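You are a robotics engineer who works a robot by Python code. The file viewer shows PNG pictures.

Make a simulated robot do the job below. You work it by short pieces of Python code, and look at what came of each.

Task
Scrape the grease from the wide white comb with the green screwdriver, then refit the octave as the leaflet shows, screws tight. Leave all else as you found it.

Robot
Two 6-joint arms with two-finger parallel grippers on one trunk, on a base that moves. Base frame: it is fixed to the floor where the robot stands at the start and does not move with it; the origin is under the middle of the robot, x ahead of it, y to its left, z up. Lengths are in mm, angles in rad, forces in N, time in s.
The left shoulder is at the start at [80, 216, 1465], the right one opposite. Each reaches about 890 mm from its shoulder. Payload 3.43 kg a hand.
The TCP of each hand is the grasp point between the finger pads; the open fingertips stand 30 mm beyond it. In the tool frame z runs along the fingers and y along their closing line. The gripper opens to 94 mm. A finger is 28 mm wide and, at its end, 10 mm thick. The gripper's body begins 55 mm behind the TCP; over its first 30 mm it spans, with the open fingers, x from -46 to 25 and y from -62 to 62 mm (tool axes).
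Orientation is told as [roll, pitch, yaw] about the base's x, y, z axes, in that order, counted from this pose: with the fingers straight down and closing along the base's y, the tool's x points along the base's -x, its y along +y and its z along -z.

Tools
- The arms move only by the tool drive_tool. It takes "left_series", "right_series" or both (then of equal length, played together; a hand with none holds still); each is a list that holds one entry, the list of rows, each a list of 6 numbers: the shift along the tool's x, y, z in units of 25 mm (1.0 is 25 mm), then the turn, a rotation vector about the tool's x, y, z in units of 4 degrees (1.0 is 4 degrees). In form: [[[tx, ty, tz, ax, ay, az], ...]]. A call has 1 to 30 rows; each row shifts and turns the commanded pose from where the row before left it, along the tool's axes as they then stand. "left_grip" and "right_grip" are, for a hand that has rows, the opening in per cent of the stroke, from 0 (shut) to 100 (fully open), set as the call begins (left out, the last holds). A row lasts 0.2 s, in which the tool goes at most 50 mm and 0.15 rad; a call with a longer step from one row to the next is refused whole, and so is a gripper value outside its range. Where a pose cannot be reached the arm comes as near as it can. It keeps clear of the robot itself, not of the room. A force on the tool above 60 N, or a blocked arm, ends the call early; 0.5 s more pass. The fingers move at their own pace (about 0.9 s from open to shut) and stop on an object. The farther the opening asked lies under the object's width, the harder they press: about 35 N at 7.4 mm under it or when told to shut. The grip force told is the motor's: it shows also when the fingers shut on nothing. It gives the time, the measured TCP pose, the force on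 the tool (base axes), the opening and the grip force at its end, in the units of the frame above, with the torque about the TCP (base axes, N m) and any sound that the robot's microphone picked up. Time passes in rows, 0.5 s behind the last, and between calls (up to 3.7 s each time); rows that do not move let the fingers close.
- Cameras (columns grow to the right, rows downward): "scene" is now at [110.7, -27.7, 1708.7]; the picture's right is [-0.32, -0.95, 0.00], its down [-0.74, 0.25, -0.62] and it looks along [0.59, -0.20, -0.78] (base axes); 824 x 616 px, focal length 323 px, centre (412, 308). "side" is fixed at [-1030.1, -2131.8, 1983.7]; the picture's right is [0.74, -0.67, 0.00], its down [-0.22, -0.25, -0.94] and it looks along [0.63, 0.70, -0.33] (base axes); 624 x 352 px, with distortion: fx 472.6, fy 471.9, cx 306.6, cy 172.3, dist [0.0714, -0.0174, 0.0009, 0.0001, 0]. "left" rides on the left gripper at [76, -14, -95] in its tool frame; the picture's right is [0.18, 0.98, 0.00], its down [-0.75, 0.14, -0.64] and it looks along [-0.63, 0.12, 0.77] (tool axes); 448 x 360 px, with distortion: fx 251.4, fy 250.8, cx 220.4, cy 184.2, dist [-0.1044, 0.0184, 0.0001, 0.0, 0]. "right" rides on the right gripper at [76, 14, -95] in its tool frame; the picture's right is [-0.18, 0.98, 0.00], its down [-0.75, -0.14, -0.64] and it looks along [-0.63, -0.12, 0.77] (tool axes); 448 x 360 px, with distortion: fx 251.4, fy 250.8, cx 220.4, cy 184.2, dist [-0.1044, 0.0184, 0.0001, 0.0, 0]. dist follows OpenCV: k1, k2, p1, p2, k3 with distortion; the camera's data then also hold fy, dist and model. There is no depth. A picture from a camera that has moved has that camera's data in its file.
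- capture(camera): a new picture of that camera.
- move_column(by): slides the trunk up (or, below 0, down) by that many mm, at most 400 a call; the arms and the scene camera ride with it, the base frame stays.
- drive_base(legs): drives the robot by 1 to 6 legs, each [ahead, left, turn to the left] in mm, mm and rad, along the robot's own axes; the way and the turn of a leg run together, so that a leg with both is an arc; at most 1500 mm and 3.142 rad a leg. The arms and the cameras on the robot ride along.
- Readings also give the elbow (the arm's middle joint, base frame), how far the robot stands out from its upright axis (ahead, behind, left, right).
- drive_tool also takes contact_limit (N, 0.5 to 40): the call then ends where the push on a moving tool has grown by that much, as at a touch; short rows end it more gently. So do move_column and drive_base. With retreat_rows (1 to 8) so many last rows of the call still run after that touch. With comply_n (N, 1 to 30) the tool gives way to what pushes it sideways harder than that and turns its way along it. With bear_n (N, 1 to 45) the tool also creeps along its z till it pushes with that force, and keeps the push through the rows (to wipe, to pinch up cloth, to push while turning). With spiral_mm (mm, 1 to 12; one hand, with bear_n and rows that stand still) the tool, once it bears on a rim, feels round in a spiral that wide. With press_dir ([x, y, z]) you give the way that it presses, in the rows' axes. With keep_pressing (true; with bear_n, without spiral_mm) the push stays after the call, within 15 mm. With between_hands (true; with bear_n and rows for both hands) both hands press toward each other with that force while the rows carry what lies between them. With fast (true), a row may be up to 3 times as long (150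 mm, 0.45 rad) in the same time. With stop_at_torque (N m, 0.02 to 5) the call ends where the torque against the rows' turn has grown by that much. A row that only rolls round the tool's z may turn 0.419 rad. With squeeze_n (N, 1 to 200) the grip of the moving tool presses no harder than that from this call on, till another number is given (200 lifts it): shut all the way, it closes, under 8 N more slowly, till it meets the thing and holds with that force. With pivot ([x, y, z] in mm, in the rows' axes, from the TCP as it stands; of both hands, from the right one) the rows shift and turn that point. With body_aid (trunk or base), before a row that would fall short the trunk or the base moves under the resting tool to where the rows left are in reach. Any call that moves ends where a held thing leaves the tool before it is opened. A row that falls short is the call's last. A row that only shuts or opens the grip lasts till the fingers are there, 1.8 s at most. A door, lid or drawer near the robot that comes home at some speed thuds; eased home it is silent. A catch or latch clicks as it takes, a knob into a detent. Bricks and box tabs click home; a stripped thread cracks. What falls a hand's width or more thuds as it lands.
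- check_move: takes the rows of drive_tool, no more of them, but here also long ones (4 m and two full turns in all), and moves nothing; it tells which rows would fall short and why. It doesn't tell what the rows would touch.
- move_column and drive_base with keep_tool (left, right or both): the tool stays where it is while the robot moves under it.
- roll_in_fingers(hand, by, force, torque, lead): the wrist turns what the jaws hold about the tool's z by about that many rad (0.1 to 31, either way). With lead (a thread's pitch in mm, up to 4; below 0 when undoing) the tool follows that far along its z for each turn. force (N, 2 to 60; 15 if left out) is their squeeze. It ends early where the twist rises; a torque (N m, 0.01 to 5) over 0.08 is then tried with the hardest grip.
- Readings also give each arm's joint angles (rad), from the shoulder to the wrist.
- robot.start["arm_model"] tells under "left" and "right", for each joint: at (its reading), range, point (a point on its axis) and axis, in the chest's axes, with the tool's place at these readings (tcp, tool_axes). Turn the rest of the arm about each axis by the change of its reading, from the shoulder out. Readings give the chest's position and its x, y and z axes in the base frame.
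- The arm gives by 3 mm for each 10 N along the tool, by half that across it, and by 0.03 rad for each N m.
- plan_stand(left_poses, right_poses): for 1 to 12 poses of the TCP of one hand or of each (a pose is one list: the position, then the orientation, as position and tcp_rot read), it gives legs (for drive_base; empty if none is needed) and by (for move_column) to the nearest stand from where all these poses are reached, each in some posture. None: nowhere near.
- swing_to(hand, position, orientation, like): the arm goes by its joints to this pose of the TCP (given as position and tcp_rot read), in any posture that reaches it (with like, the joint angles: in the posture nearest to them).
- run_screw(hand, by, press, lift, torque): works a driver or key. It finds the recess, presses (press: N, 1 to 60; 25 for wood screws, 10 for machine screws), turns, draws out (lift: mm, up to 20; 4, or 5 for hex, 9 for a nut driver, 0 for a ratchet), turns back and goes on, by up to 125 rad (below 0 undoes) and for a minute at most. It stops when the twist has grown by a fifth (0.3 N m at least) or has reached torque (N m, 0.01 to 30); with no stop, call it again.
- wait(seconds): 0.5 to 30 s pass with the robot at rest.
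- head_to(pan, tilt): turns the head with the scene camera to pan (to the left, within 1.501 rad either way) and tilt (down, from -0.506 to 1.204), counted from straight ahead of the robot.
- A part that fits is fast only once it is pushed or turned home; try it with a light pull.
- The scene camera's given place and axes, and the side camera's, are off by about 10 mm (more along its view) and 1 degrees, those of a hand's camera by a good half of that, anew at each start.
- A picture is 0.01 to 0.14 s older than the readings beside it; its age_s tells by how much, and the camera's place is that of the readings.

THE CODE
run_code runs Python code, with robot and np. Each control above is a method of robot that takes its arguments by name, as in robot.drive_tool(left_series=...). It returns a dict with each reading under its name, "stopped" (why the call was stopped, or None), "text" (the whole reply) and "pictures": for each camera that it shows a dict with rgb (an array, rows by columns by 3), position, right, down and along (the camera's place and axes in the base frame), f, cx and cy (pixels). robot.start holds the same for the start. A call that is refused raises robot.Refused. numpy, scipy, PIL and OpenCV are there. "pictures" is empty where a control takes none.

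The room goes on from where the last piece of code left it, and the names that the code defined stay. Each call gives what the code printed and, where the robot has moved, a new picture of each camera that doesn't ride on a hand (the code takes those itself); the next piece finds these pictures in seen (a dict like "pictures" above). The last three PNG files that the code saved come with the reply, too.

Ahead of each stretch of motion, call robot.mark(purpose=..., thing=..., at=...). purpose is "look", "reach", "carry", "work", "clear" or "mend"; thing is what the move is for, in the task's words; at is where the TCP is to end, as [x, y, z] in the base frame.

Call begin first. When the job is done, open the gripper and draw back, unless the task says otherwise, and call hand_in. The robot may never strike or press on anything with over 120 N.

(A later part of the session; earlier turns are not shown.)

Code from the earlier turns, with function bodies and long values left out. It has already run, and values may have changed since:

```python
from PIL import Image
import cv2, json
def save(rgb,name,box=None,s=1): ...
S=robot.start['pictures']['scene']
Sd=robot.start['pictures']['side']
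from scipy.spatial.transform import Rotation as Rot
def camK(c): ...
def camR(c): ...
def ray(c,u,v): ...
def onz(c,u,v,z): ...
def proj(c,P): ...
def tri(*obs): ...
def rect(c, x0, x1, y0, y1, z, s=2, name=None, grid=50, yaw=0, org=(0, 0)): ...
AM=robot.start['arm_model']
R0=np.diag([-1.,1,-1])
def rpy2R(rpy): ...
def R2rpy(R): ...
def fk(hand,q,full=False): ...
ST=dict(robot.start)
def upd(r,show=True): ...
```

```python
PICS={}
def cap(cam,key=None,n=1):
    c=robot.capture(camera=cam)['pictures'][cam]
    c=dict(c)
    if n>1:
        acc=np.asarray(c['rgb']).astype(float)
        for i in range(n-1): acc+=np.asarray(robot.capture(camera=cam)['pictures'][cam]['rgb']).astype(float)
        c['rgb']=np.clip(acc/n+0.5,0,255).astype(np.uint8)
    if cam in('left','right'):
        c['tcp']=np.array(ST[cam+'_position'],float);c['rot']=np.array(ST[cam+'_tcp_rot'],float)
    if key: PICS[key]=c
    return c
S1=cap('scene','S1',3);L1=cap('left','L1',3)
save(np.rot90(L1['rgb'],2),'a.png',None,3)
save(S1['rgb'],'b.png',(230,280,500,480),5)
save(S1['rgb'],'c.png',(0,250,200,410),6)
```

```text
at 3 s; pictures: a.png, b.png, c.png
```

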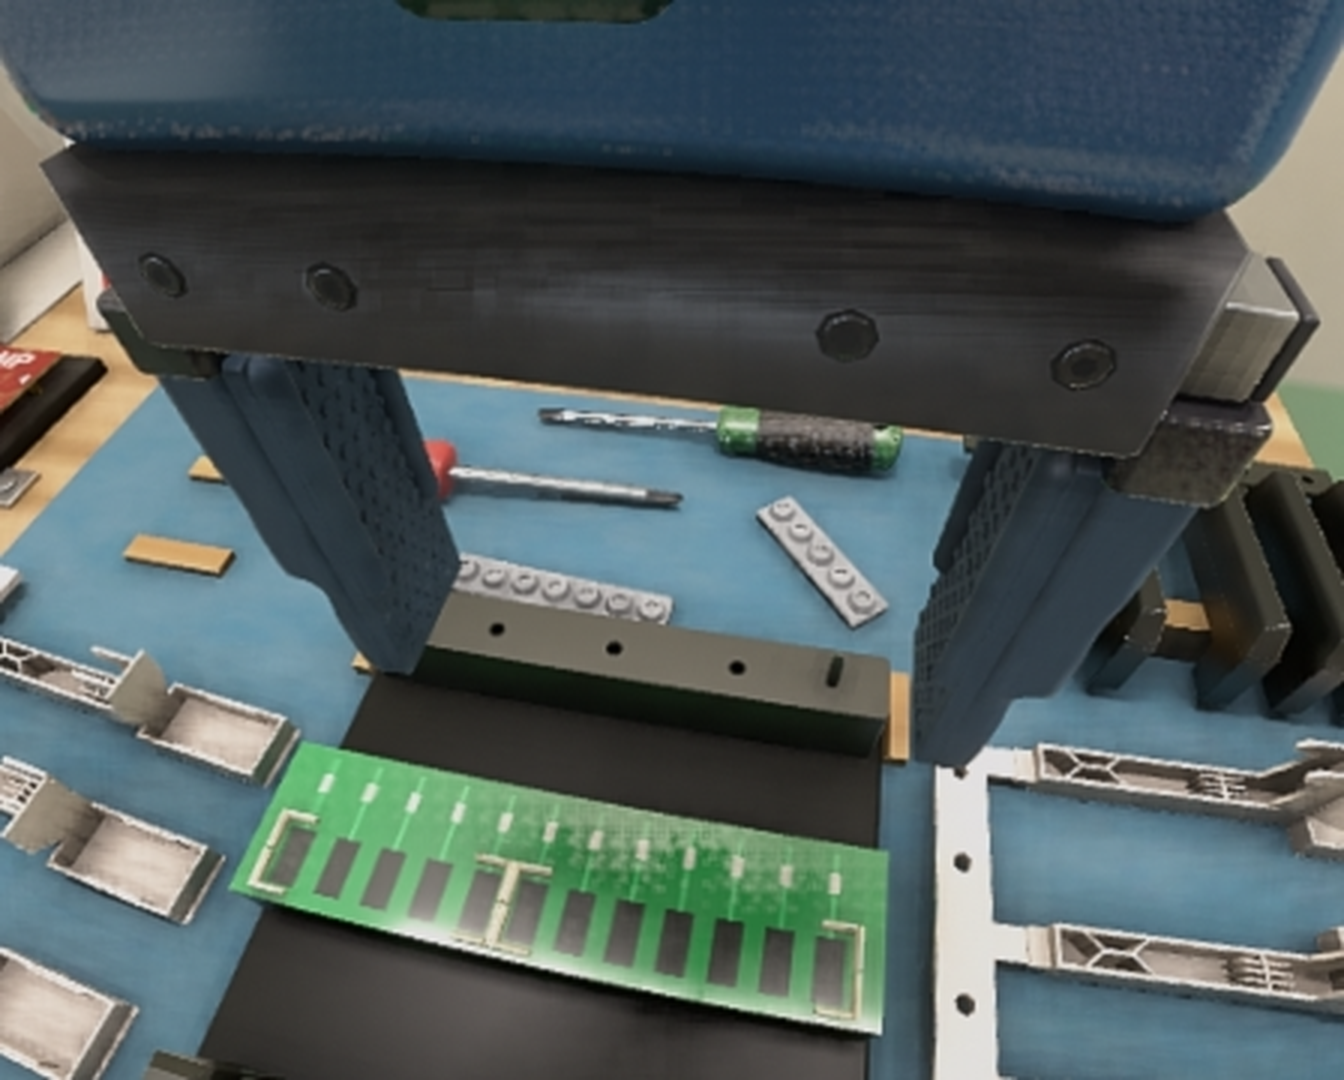

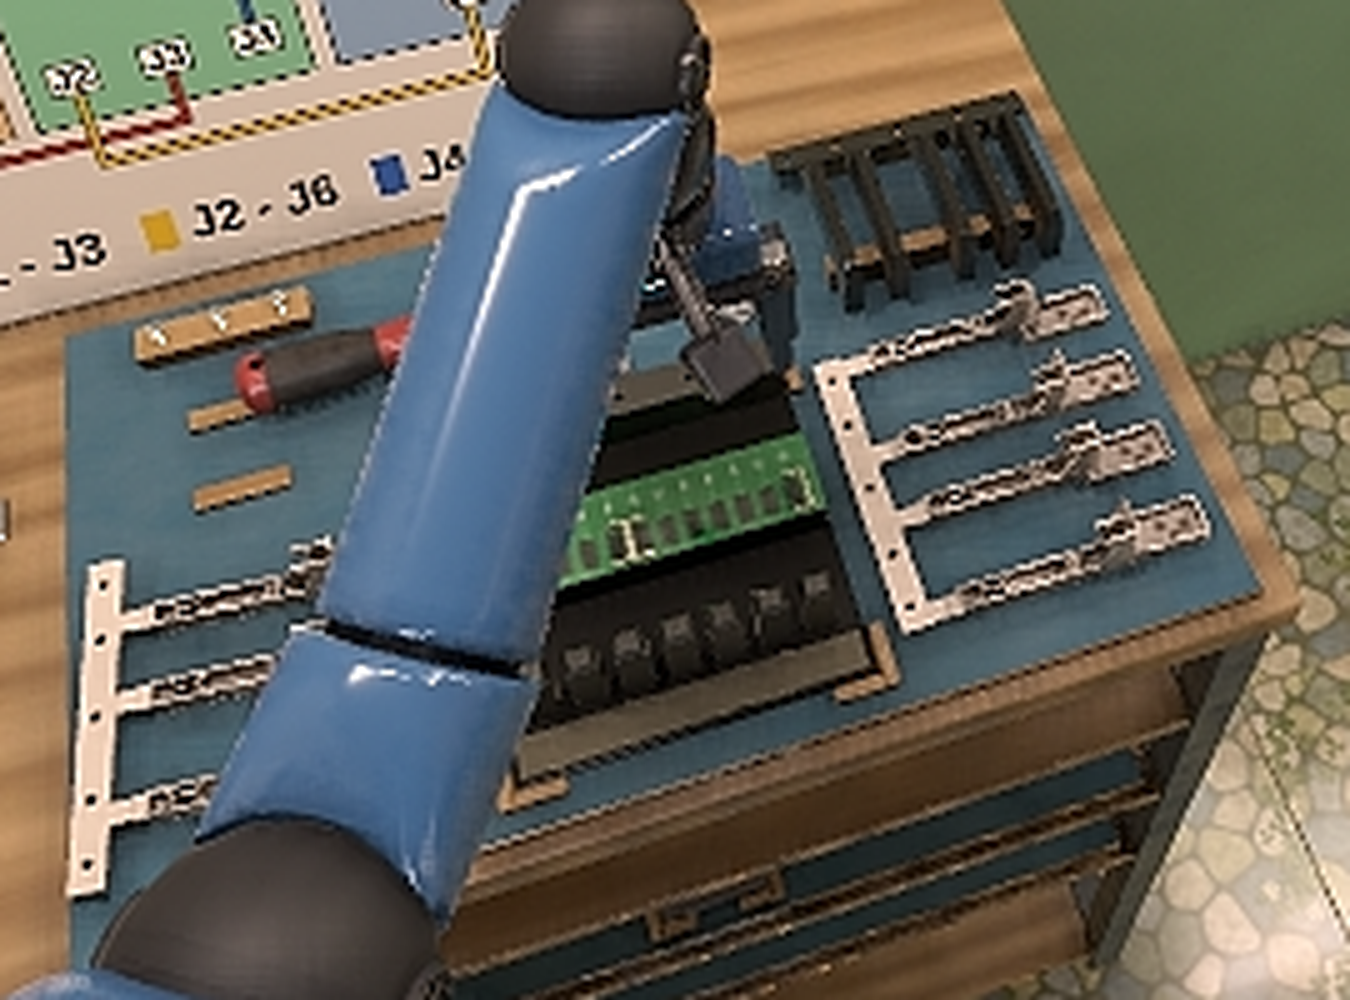

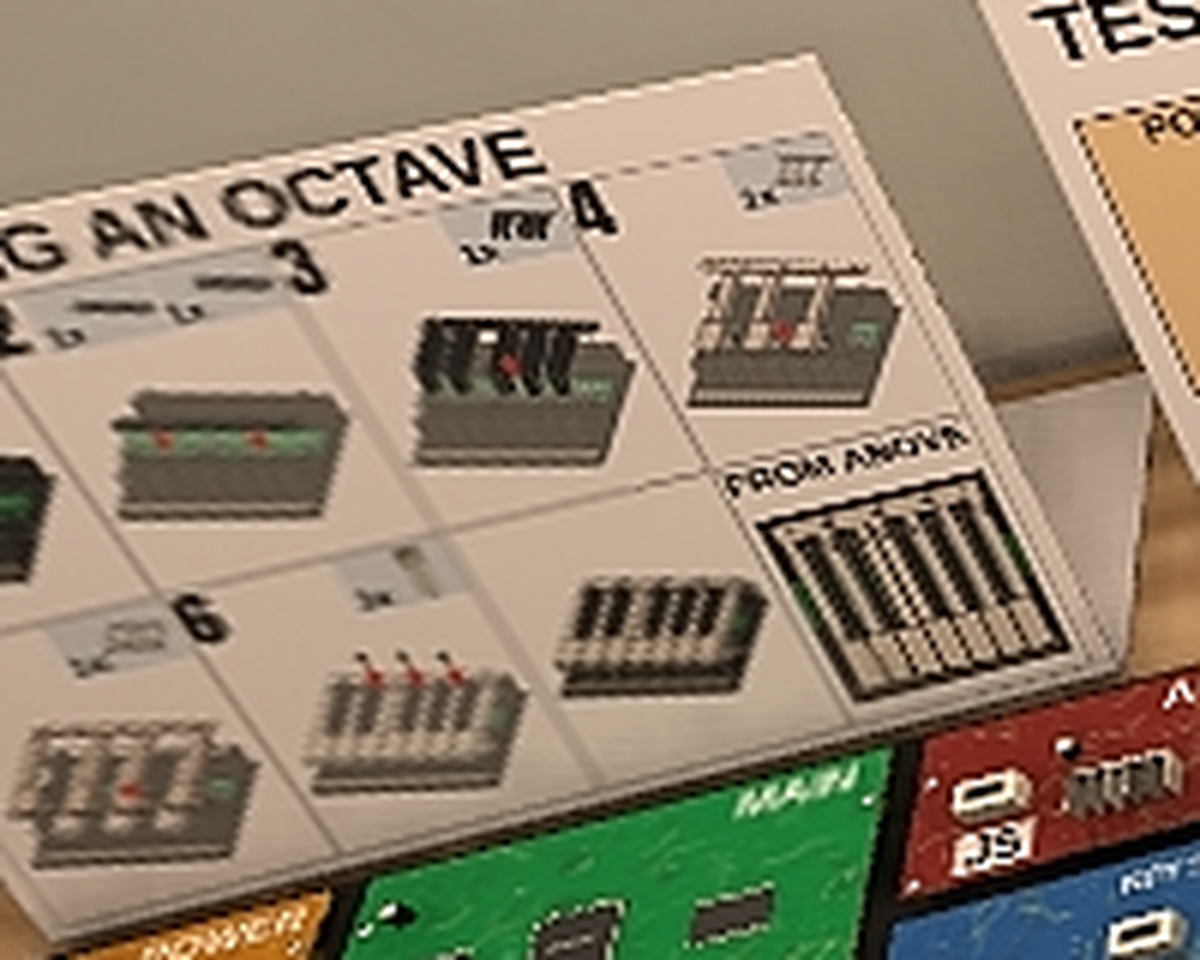

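```python
from scipy.optimize import least_squares
from scipy.spatial.transform import Slerp
def pose(h): return np.array(ST[h+'_position'],float),rpy2R(ST[h+'_tcp_rot'])
def Rz(a): return Rot.from_euler('z',a).as_matrix()
def Rx(a): return Rot.from_euler('x',a).as_matrix()
def Ry(a): return Rot.from_euler('y',a).as_matrix()
def Rv(v): return Rot.from_rotvec(v).as_matrix()
def lg(R): return Rot.from_matrix(R).as_rotvec()
def unit(v): v=np.array(v,float); return v/np.linalg.norm(v)
def Rzy(z,y):
    z=unit(z);y=np.array(y,float);y=unit(y-z*(y@z));return np.array([np.cross(y,z),y,z]).T
def chest(dz=0):
    return np.array(ST['chest position'],float)+[0,0,dz],np.array(ST['chest axes'],float).T
IDX=[0,1,3,4,5,6]
def ik(h,P,R,q0=None,dz=0,ch=None):
    c,A=chest(dz) if ch is None else ch
    Pc=A.T@(np.array(P,float)-c);Rc=A.T@R
    q0=np.array(ST[h+'_joint angles'] if q0 is None else q0,float)
    rg=np.array(AM[h]['range'])[IDX]
    def f(x):
        q=np.zeros(7);q[IDX]=x;p,a=fk(h,q);U,_,Vt=np.linalg.svd(a)
        return np.r_[(p-Pc),300*lg(Rc.T@(U@Vt))]
    s=least_squares(f,np.clip(q0[IDX],rg[:,0]+1e-4,rg[:,1]-1e-4),bounds=(rg[:,0],rg[:,1]),xtol=1e-6,ftol=1e-6,max_nfev=60)
    q=np.zeros(7);q[IDX]=s.x
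    return q,float(np.linalg.norm(s.fun)),float(np.min(np.minimum(s.x-rg[:,0],rg[:,1]-s.x)))
def dense(start,wps,blend=25):
    # start and wps: (P,R). Returns dense poses, corners rounded
    pts=[start]+list(wps);D=[]
    def mix(a,b,t): return (a[0]+(b[0]-a[0])*t,a[1]@Rv(lg(a[1].T@b[1])*t))
    def dist(a,b): return max(np.linalg.norm(b[0]-a[0]),np.linalg.norm(lg(a[1].T@b[1]))*300,1e-6)
    pts=[(np.array(p[0],float),np.array(p[1],float)) for p in pts]
    cur=pts[0];D.append(cur)
    for i in range(1,len(pts)):
        if i<len(pts)-1 and blend>0:
            d0=dist(pts[i-1],pts[i]);d1=dist(pts[i],pts[i+1]);b=min(blend,0.45*d0,0.45*d1)
            a=mix(pts[i],pts[i-1],b/d0);e=mix(pts[i],pts[i+1],b/d1)
            D+= [mix(cur,a,t) for t in np.linspace(0,1,21)[1:]]
            D+= [mix(mix(a,pts[i],t),mix(pts[i],e,t),t) for t in np.linspace(0,1,11)[1:]]
            cur=e
        else:
            D+=[mix(cur,pts[i],t) for t in np.linspace(0,1,21)[1:]];cur=pts[i]
    return D
def sample(D,v=40,w=0.125,n=None,ease=True):
    s=[0]
    for a,b in zip(D[:-1],D[1:]):
        s.append(s[-1]+max(np.linalg.norm(b[0]-a[0])/v,np.linalg.norm(lg(a[1].T@b[1]))/w,1e-9))
    s=np.array(s);T=s[-1]
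    if n is None:
        n=max(1,int(np.ceil(T)))
        if ease and T>1.0: n=int(np.ceil(T+1.3))
    wt=np.ones(n)
    if ease and n>=3:
        wt[0]=0.55;wt[-1]=0.35
        if n>=5: wt[-2]=0.8
    u=np.cumsum(wt)/wt.sum()*T;out=[]
    for x in u:
        i=min(max(np.searchsorted(s,x),1),len(s)-1);t=(x-s[i-1])/(s[i]-s[i-1]);a,b=D[i-1],D[i]
        out.append((a[0]+(b[0]-a[0])*t,a[1]@Rv(lg(a[1].T@b[1])*t)))
    return out
def torows(start,poses):
    rows=[];p,R=start
    for P2,R2 in poses:
        rows.append([float(x) for x in np.r_[R.T@(P2-p)/25,np.degrees(lg(R.T@R2))/4]]);p,R=P2,R2
    return rows
def plan(h,wps,v=40,w=0.125,n=None,blend=25,ease=True,start=None):
    st=pose(h) if start is None else start
    ps=sample(dense(st,wps,blend),v,w,n,ease);return torows(st,ps),ps
def track(h,ps,dz=0,q=None,show=True):
    worst=0;mm=9;dq=0
    q=np.array(ST[h+'_joint angles'] if q is None else q,float)
    for P,R in ps:
        q2,e,m=ik(h,P,R,q,dz);dq=max(dq,np.abs(q2-q).max());q=q2;worst=max(worst,e);mm=min(mm,m)
    if show: print(h,'rows',len(ps),'ik err %.1f margin %.2f dq %.2f'%(worst,mm,dq),'q',q)
    return q,worst,mm
def brief(r,hs=('left','right')):
    for h in hs:
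        print(h,'P',r[h+'_position'],'rot',r[h+'_tcp_rot'],'F',r[h+'_wrist_force'],'M',r[h+'_moment'],'gap',r[h+'_finger_gap'],'grip',r[h+'_grasp_force'],'q',r[h+'_joint angles'])
    keys=set(robot.start.keys())
    extra=[l for l in r['text'].split('\n') if l.split(':')[0] not in keys]
    print('t',r['clock'],'chest',r['chest position'],'stopped',r['stopped'],extra)
def go(left=None,right=None,lgrip=None,rgrip=None,v=40,w=0.125,blend=25,ease=True,hold=0,n=None,**kw):
    pl={h:wp for h,wp in(('left',left),('right',right)) if wp is not None}
    if n is None: n=max(len(plan(h,wp,v,w,None,blend,ease)[0]) for h,wp in pl.items())
    args={}
    for h,wp in pl.items():
        args[h+'_series']=[plan(h,wp,v,w,n,blend,ease)[0]+[[0.]*6]*hold]
    if lgrip is not None: args['left_grip']=float(np.clip(lgrip/0.94,0,100))
    if rgrip is not None: args['right_grip']=float(np.clip(rgrip/0.94,0,100))
    r=robot.drive_tool(**args,**kw);upd(r,False);brief(r,pl.keys())
    for h,wp in pl.items():
        P,R=pose(h);print(' miss',h,P-np.array(wp[-1][0]),np.degrees(lg(R@wp[-1][1].T)))
    return r
YAW=0.063
Rd=lambda a=0: Rz(YAW+a)@R0
print(tri((S,208,196.5),(S1,135.6,259)),tri((S,228.5,188.5),(S1,163,247.5)))
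print(onz(S,103,326,892),onz(S,246,288,892))
Rl=Rz(0.15)@Ry(-0.77)@R0
wp=[((790,20,1075),Rd()),((860,395,1160),Rl)]
rows,ps=plan('left',wp,blend=80);track('left',ps)
print(robot.check_move(left_series=[rows])['text'])
```

```text
(array([1125.93,  271.93, 1160.21]), [1.4, 1.4]) (array([1154.63,  215.09, 1159.54]), [2.1, 2.1])
[966.65 690.22 892.  ] [989.09 268.1  892.  ]
left rows 18 ik err 25.0 margin 0.00 dq 0.09 q [ 0.69  0.6   0.    1.48  0.41 -1.42 -0.53]
left hand would fall short: row 3, 4, 5, 6, 7 (row 3: joint 5 at its end (1 is at the shoulder); short by 18.0 mm and 0.0 rad; another posture of the arm reaches the last pose; with body_aid the robot looks for a place from which the rows are in reach)
at 3 s; pictures: scene, side
```

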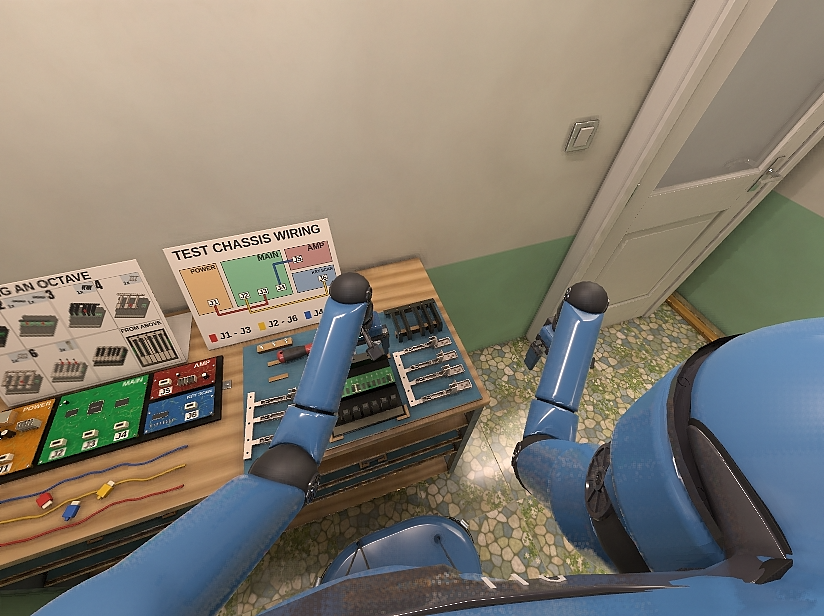

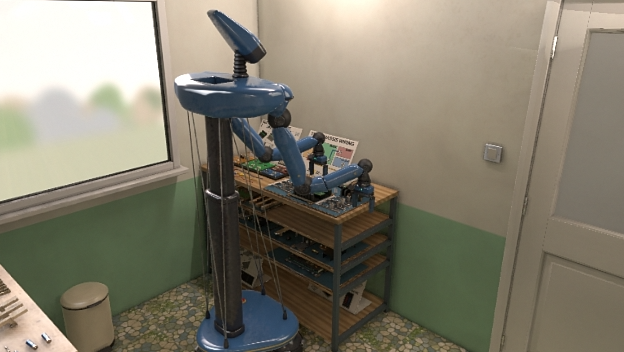

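```python
wp=[((790,-10,1035),Rd())]
rows,ps=plan('left',wp);q,e,m=track('left',ps)
rows2,ps2=plan('left',[((860,395,1160),Rl)],start=(np.array(wp[0][0],float),wp[0][1]));track('left',ps2,q=q)
if e<1:
    robot.mark(purpose='look',thing='the leaflet',at=[860,395,1160])
    go(left=wp)
    L2=cap('left','L2',3)
    save(np.rot90(L2['rgb'],2),'a.png',None,3)
    go(left=[((860,395,1160),Rl)])
    L3=cap('left','L3',4)
    save(np.rot90(L3['rgb'],2),'b.png',None,3)
    S2=cap('scene','S2',3)
    save(S2['rgb'],'c.png',(230,280,500,480),5)
```

```text
left rows 7 ik err 3.2 margin 0.00 dq 0.08 q [-0.11  0.34  0.    1.67 -0.   -2.01  0.11]
left rows 13 ik err 0.0 margin 0.00 dq 0.08 q [ 0.69  0.6   0.    1.48  0.41 -1.42 -0.53]
at 3 s; pictures: none, as the robot has not moved
```

```python
wp=[((805,-10,1035),Rd()@Ry(0.0))]
wp=[((805,-10,1035),Rz(YAW)@Ry(-0.08)@R0)]
rows,ps=plan('left',wp);q,e,m=track('left',ps)
if e<1:
    robot.mark(purpose='look',thing='the leaflet',at=[860,395,1160])
    go(left=wp)
    L2=cap('left','L2',3)
    save(np.rot90(L2['rgb'],2),'a.png',None,3)
    go(left=[((860,395,1160),Rl)])
    L3=cap('left','L3',4)
    save(np.rot90(L3['rgb'],2),'b.png',None,3)
    S2=cap('scene','S2',3)
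    save(S2['rgb'],'c.png',(230,280,500,480),5)
```

```text
left rows 7 ik err 0.0 margin 0.05 dq 0.08 q [-0.11  0.34  0.    1.68 -0.01 -1.94  0.11]
left P [805.8, -9.3, 1034.7] rot [0.0, -0.079, 0.067] F [0.3, 0.2, 0.1] M [0.0, 0.0, -0.03] gap 94.4 grip 0.1 q [-0.108, 0.333, 0.0, 1.688, -0.009, -1.941, 0.108]
t 5.0 chest [268.4, -211.3, 1464.4] stopped None ["left joints allow a turn about the tool's z of: [2.967, -2.793]"]
 miss left [ 0.8  0.7 -0.3] [-0.    0.06  0.23]
left P [860.6, 393.2, 1162.0] rot [0.0, -0.771, 0.148] F [-0.5, 0.4, 0.1] M [0.0, 0.0, 0.02] gap 94.4 grip 0.1 q [0.691, 0.597, 0.0, 1.487, 0.412, -1.422, -0.525]
t 7.8 chest [268.4, -211.0, 1464.4] stopped None ["left joints allow a turn about the tool's z of: [2.443, -3.491]"]
 miss left [ 0.6 -1.8  2. ] [ 0.01 -0.06 -0.11]
at 8 s; pictures: scene, side, a.png, b.png, c.png
```

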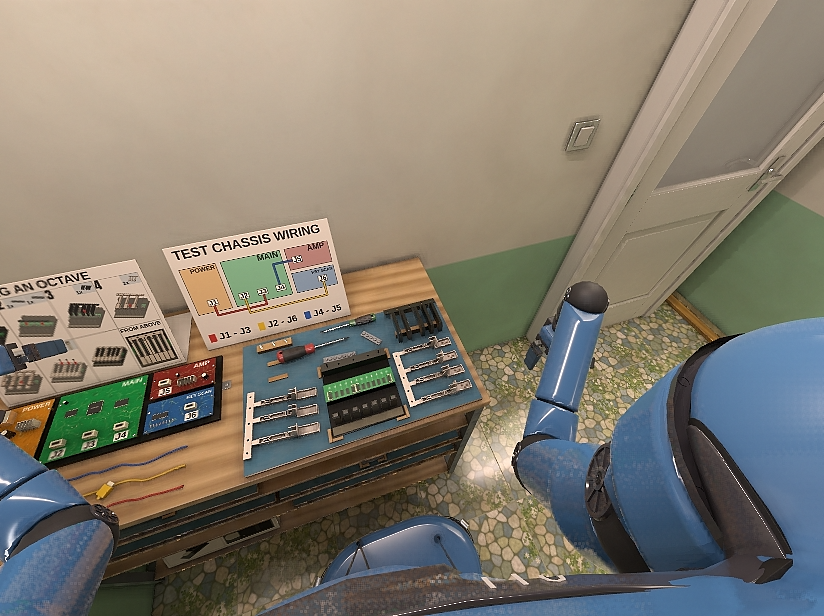

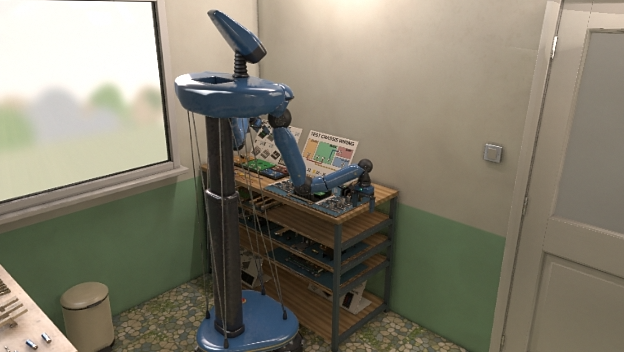

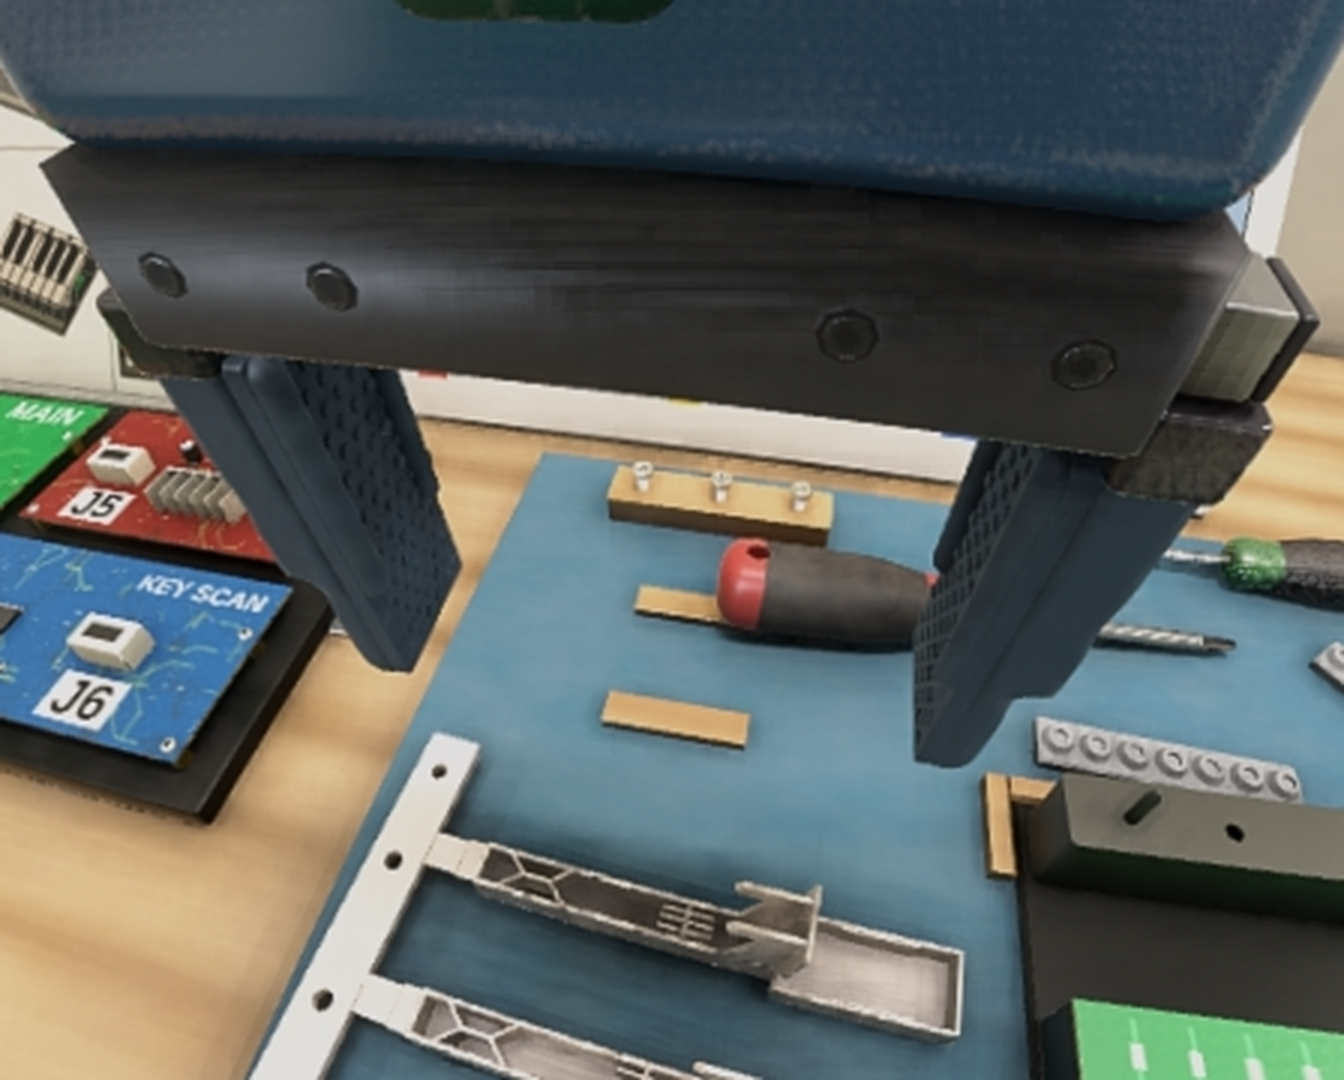

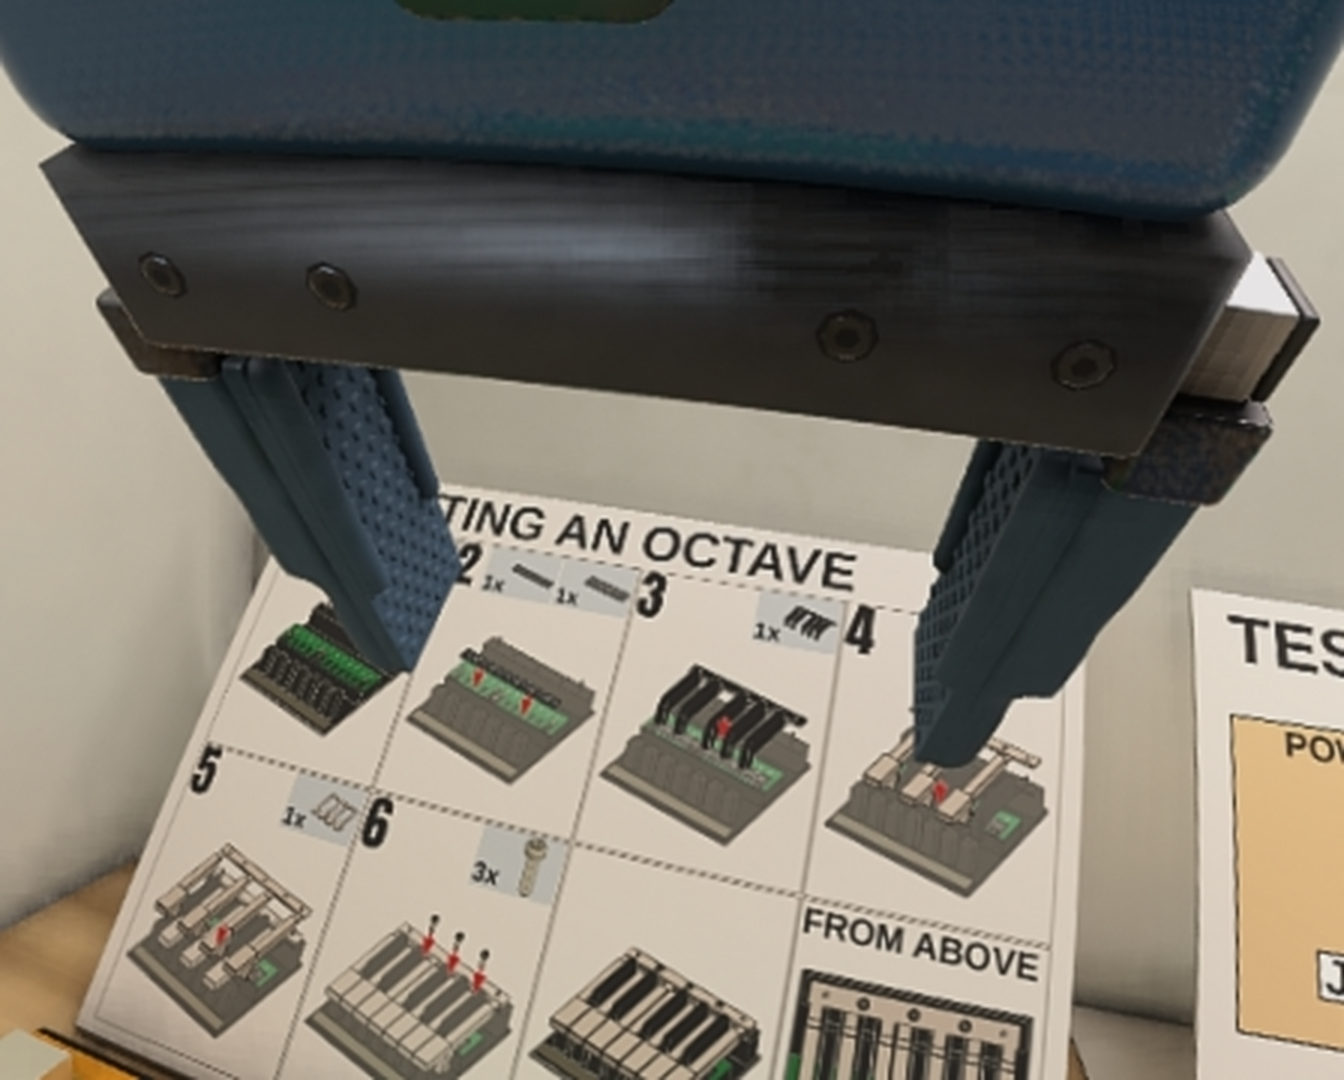

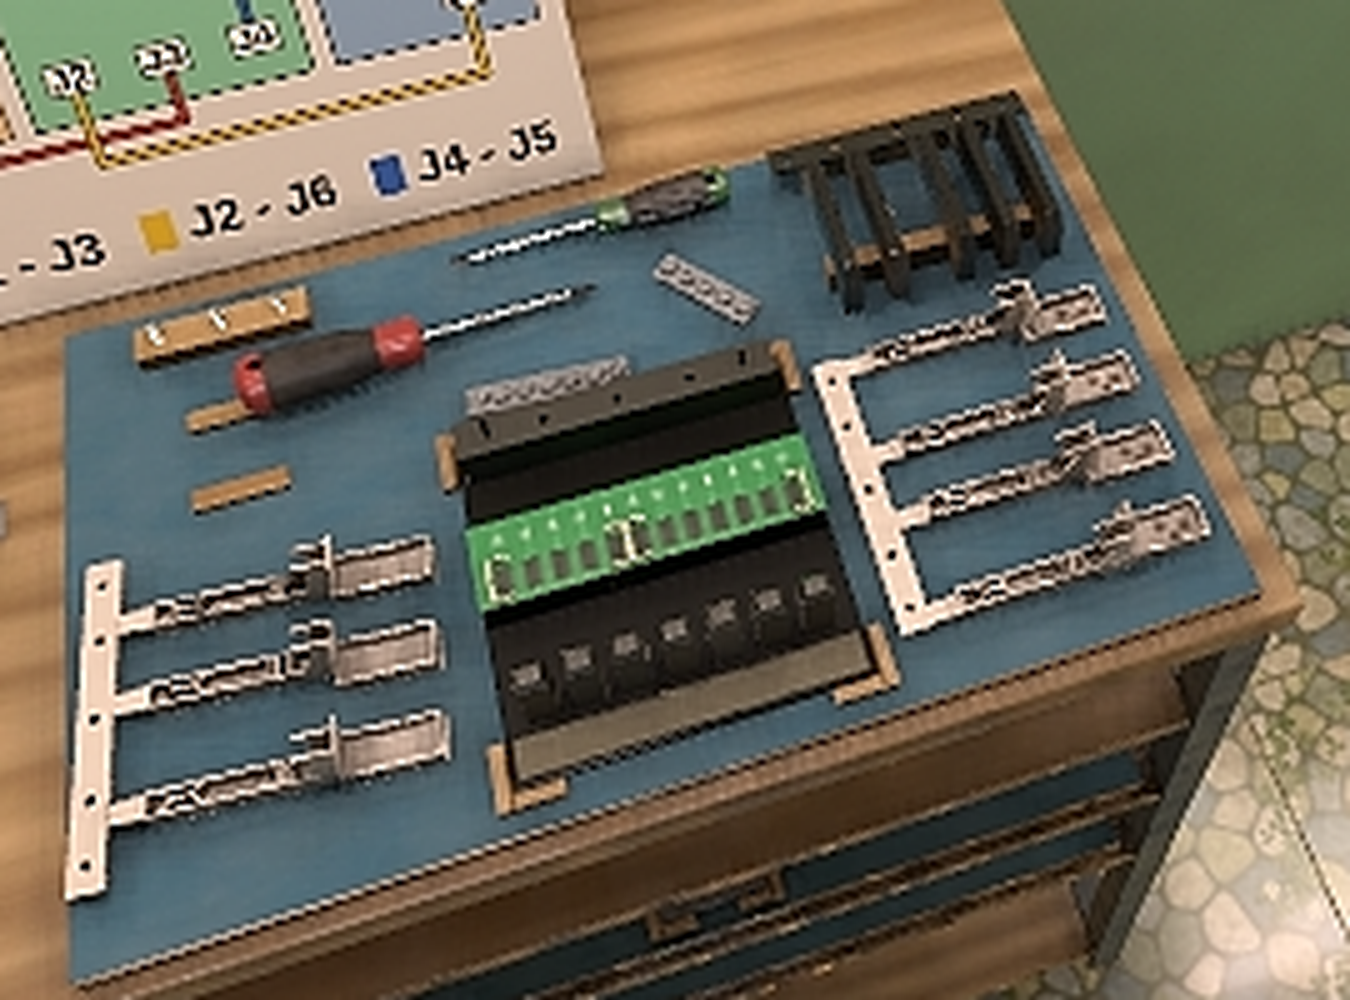

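```python
im=np.rot90(L3['rgb'],2)
save(im,'a.png',(120,170,370,300),6)
save(im,'b.png',(30,250,370,360),4.5)
rect(S2,620,1060,-540,140,897,2,'c.png')
```

```text
at 8 s; pictures: a.png, b.png, c.png
```

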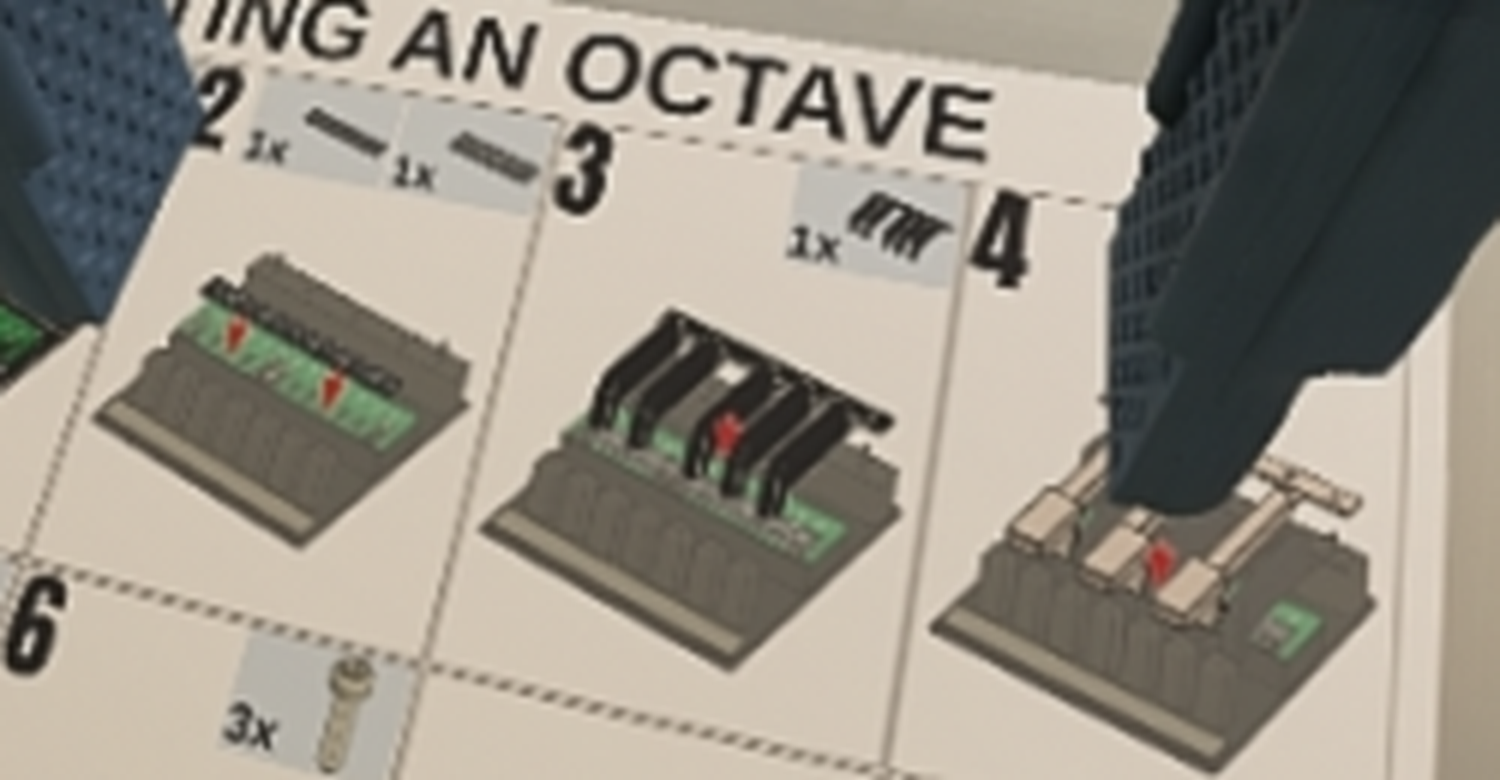

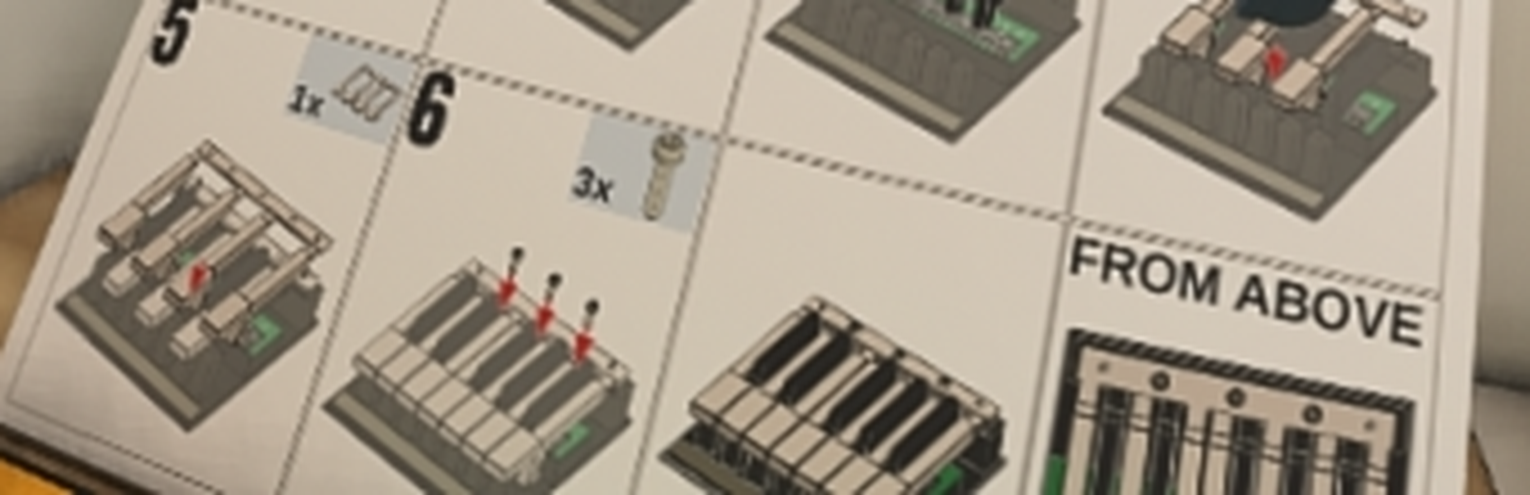

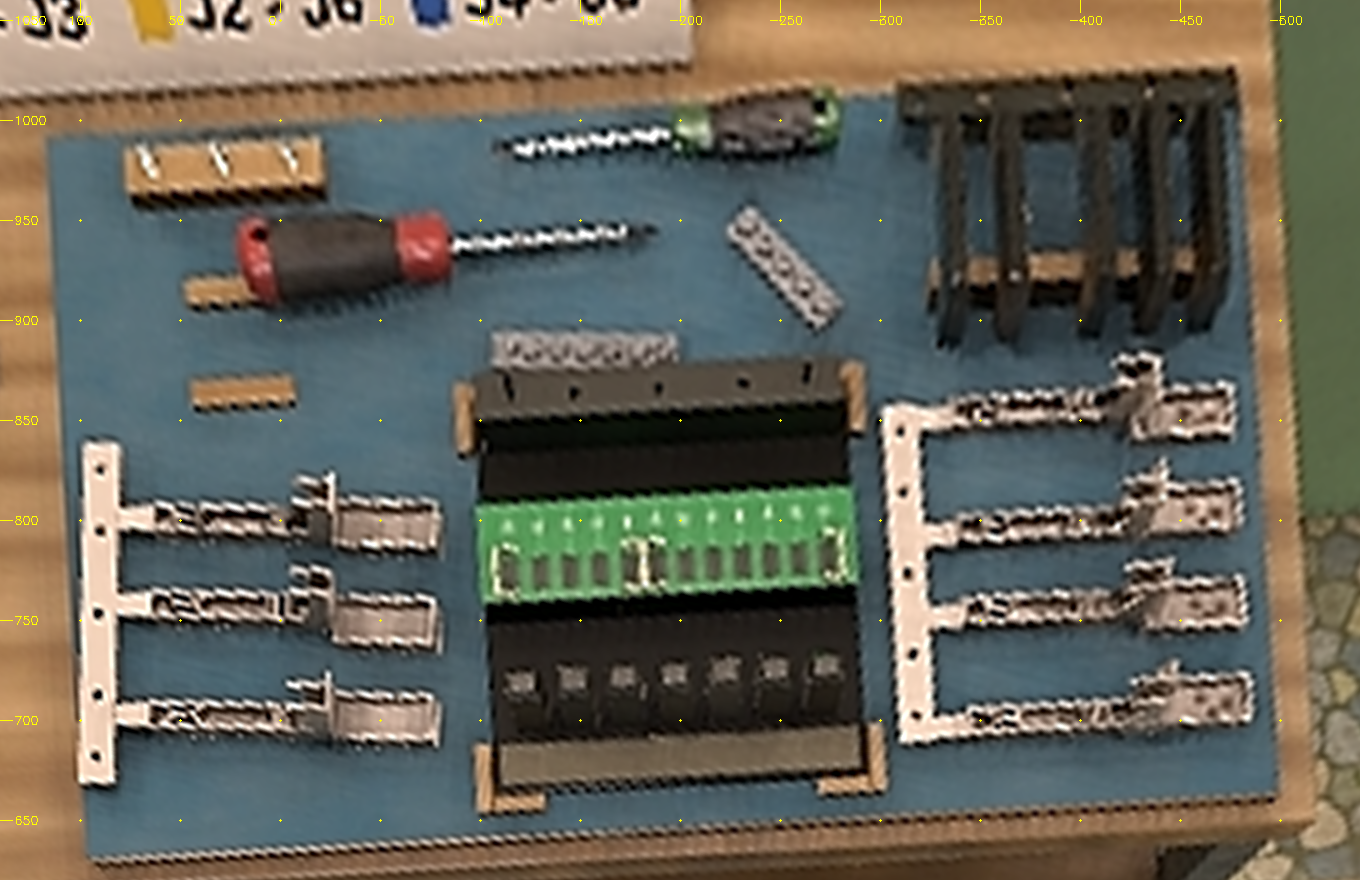

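```python
wp=[((745,-560,1000),Rd(0.8)),((785,-425,980),Rd(np.pi/2))]
rows,ps=plan('right',wp,blend=60);q,e,m=track('right',ps)
for P,R in ps: print(P,ik('right',P,R)[1:])
```

```text
right rows 14 ik err 0.0 margin 0.02 dq 0.08 q [ 0.07  0.21  0.    1.69  0.   -1.9  -1.64]
[ 697.06 -670.89 1007.96] (8.74287725283676e-11, 0.0199476737483959)
[ 705.16 -652.14 1006.61] (1.8297505979124327e-13, 0.01984036412593082)
[ 713.27 -633.39 1005.27] (3.3995737667562987e-13, 0.02077702519800506)
[ 721.38 -614.64 1003.92] (3.5812546132886985e-11, 0.022694774426477826)
[ 729.48 -595.89 1002.58] (3.07303148426166e-13, 0.02554590339748053)
[ 737.46 -576.91 1001.08] (1.7325106050390804e-13, 0.029566034255532836)
[ 744.93 -557.08  999.04] (2.5756700860688245e-13, 0.035511488046615414)
[ 751.89 -536.35  996.43] (2.0279454350483502e-13, 0.04351559888003598)
[ 758.38 -514.84  993.31] (7.063070407724445e-13, 0.05352756286460325)
[ 764.79 -493.19  990.1 ] (6.6728083340393065e-12, 0.06477677876794075)
[ 771.21 -471.54  986.9 ] (1.4726135548693125e-10, 0.07711069339991661)
[ 777.62 -449.9   983.69] (1.4318282231518645e-13, 0.09057855653679381)
[ 782.75 -432.58  981.12] (2.745380198333318e-13, 0.10222163883687685)
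[ 785. -425.  980.] (2.627476857279016e-13, 0.10757292518168993)
at 8 s; pictures: none, as the robot has not moved
```

```python
robot.mark(purpose='reach',thing='the green screwdriver',at=[785,-425,980])
go(right=wp,blend=60)
R1=cap('right','R1',4)
save(np.rot90(R1['rgb'],2),'a.png',None,3)
save(np.rot90(R1['rgb'],2),'b.png',(60,240,390,360),4.6)
```

```text
right P [785.2, -423.4, 980.2] rot [0.003, -0.002, 1.637] F [-1.1, -0.1, -0.1] M [0.0, 0.02, -0.01] gap 93.9 grip 0.1 q [0.073, 0.209, 0.0, 1.693, 0.003, -1.904, -1.644]
t 10.9 chest [268.6, -210.8, 1464.4] stopped None ["right joints allow a turn about the tool's z of: [4.538, -1.222]"]
 miss right [0.2 1.6 0.2] [0.1  0.18 0.18]
at 11 s; pictures: scene, side, a.png, b.png
```

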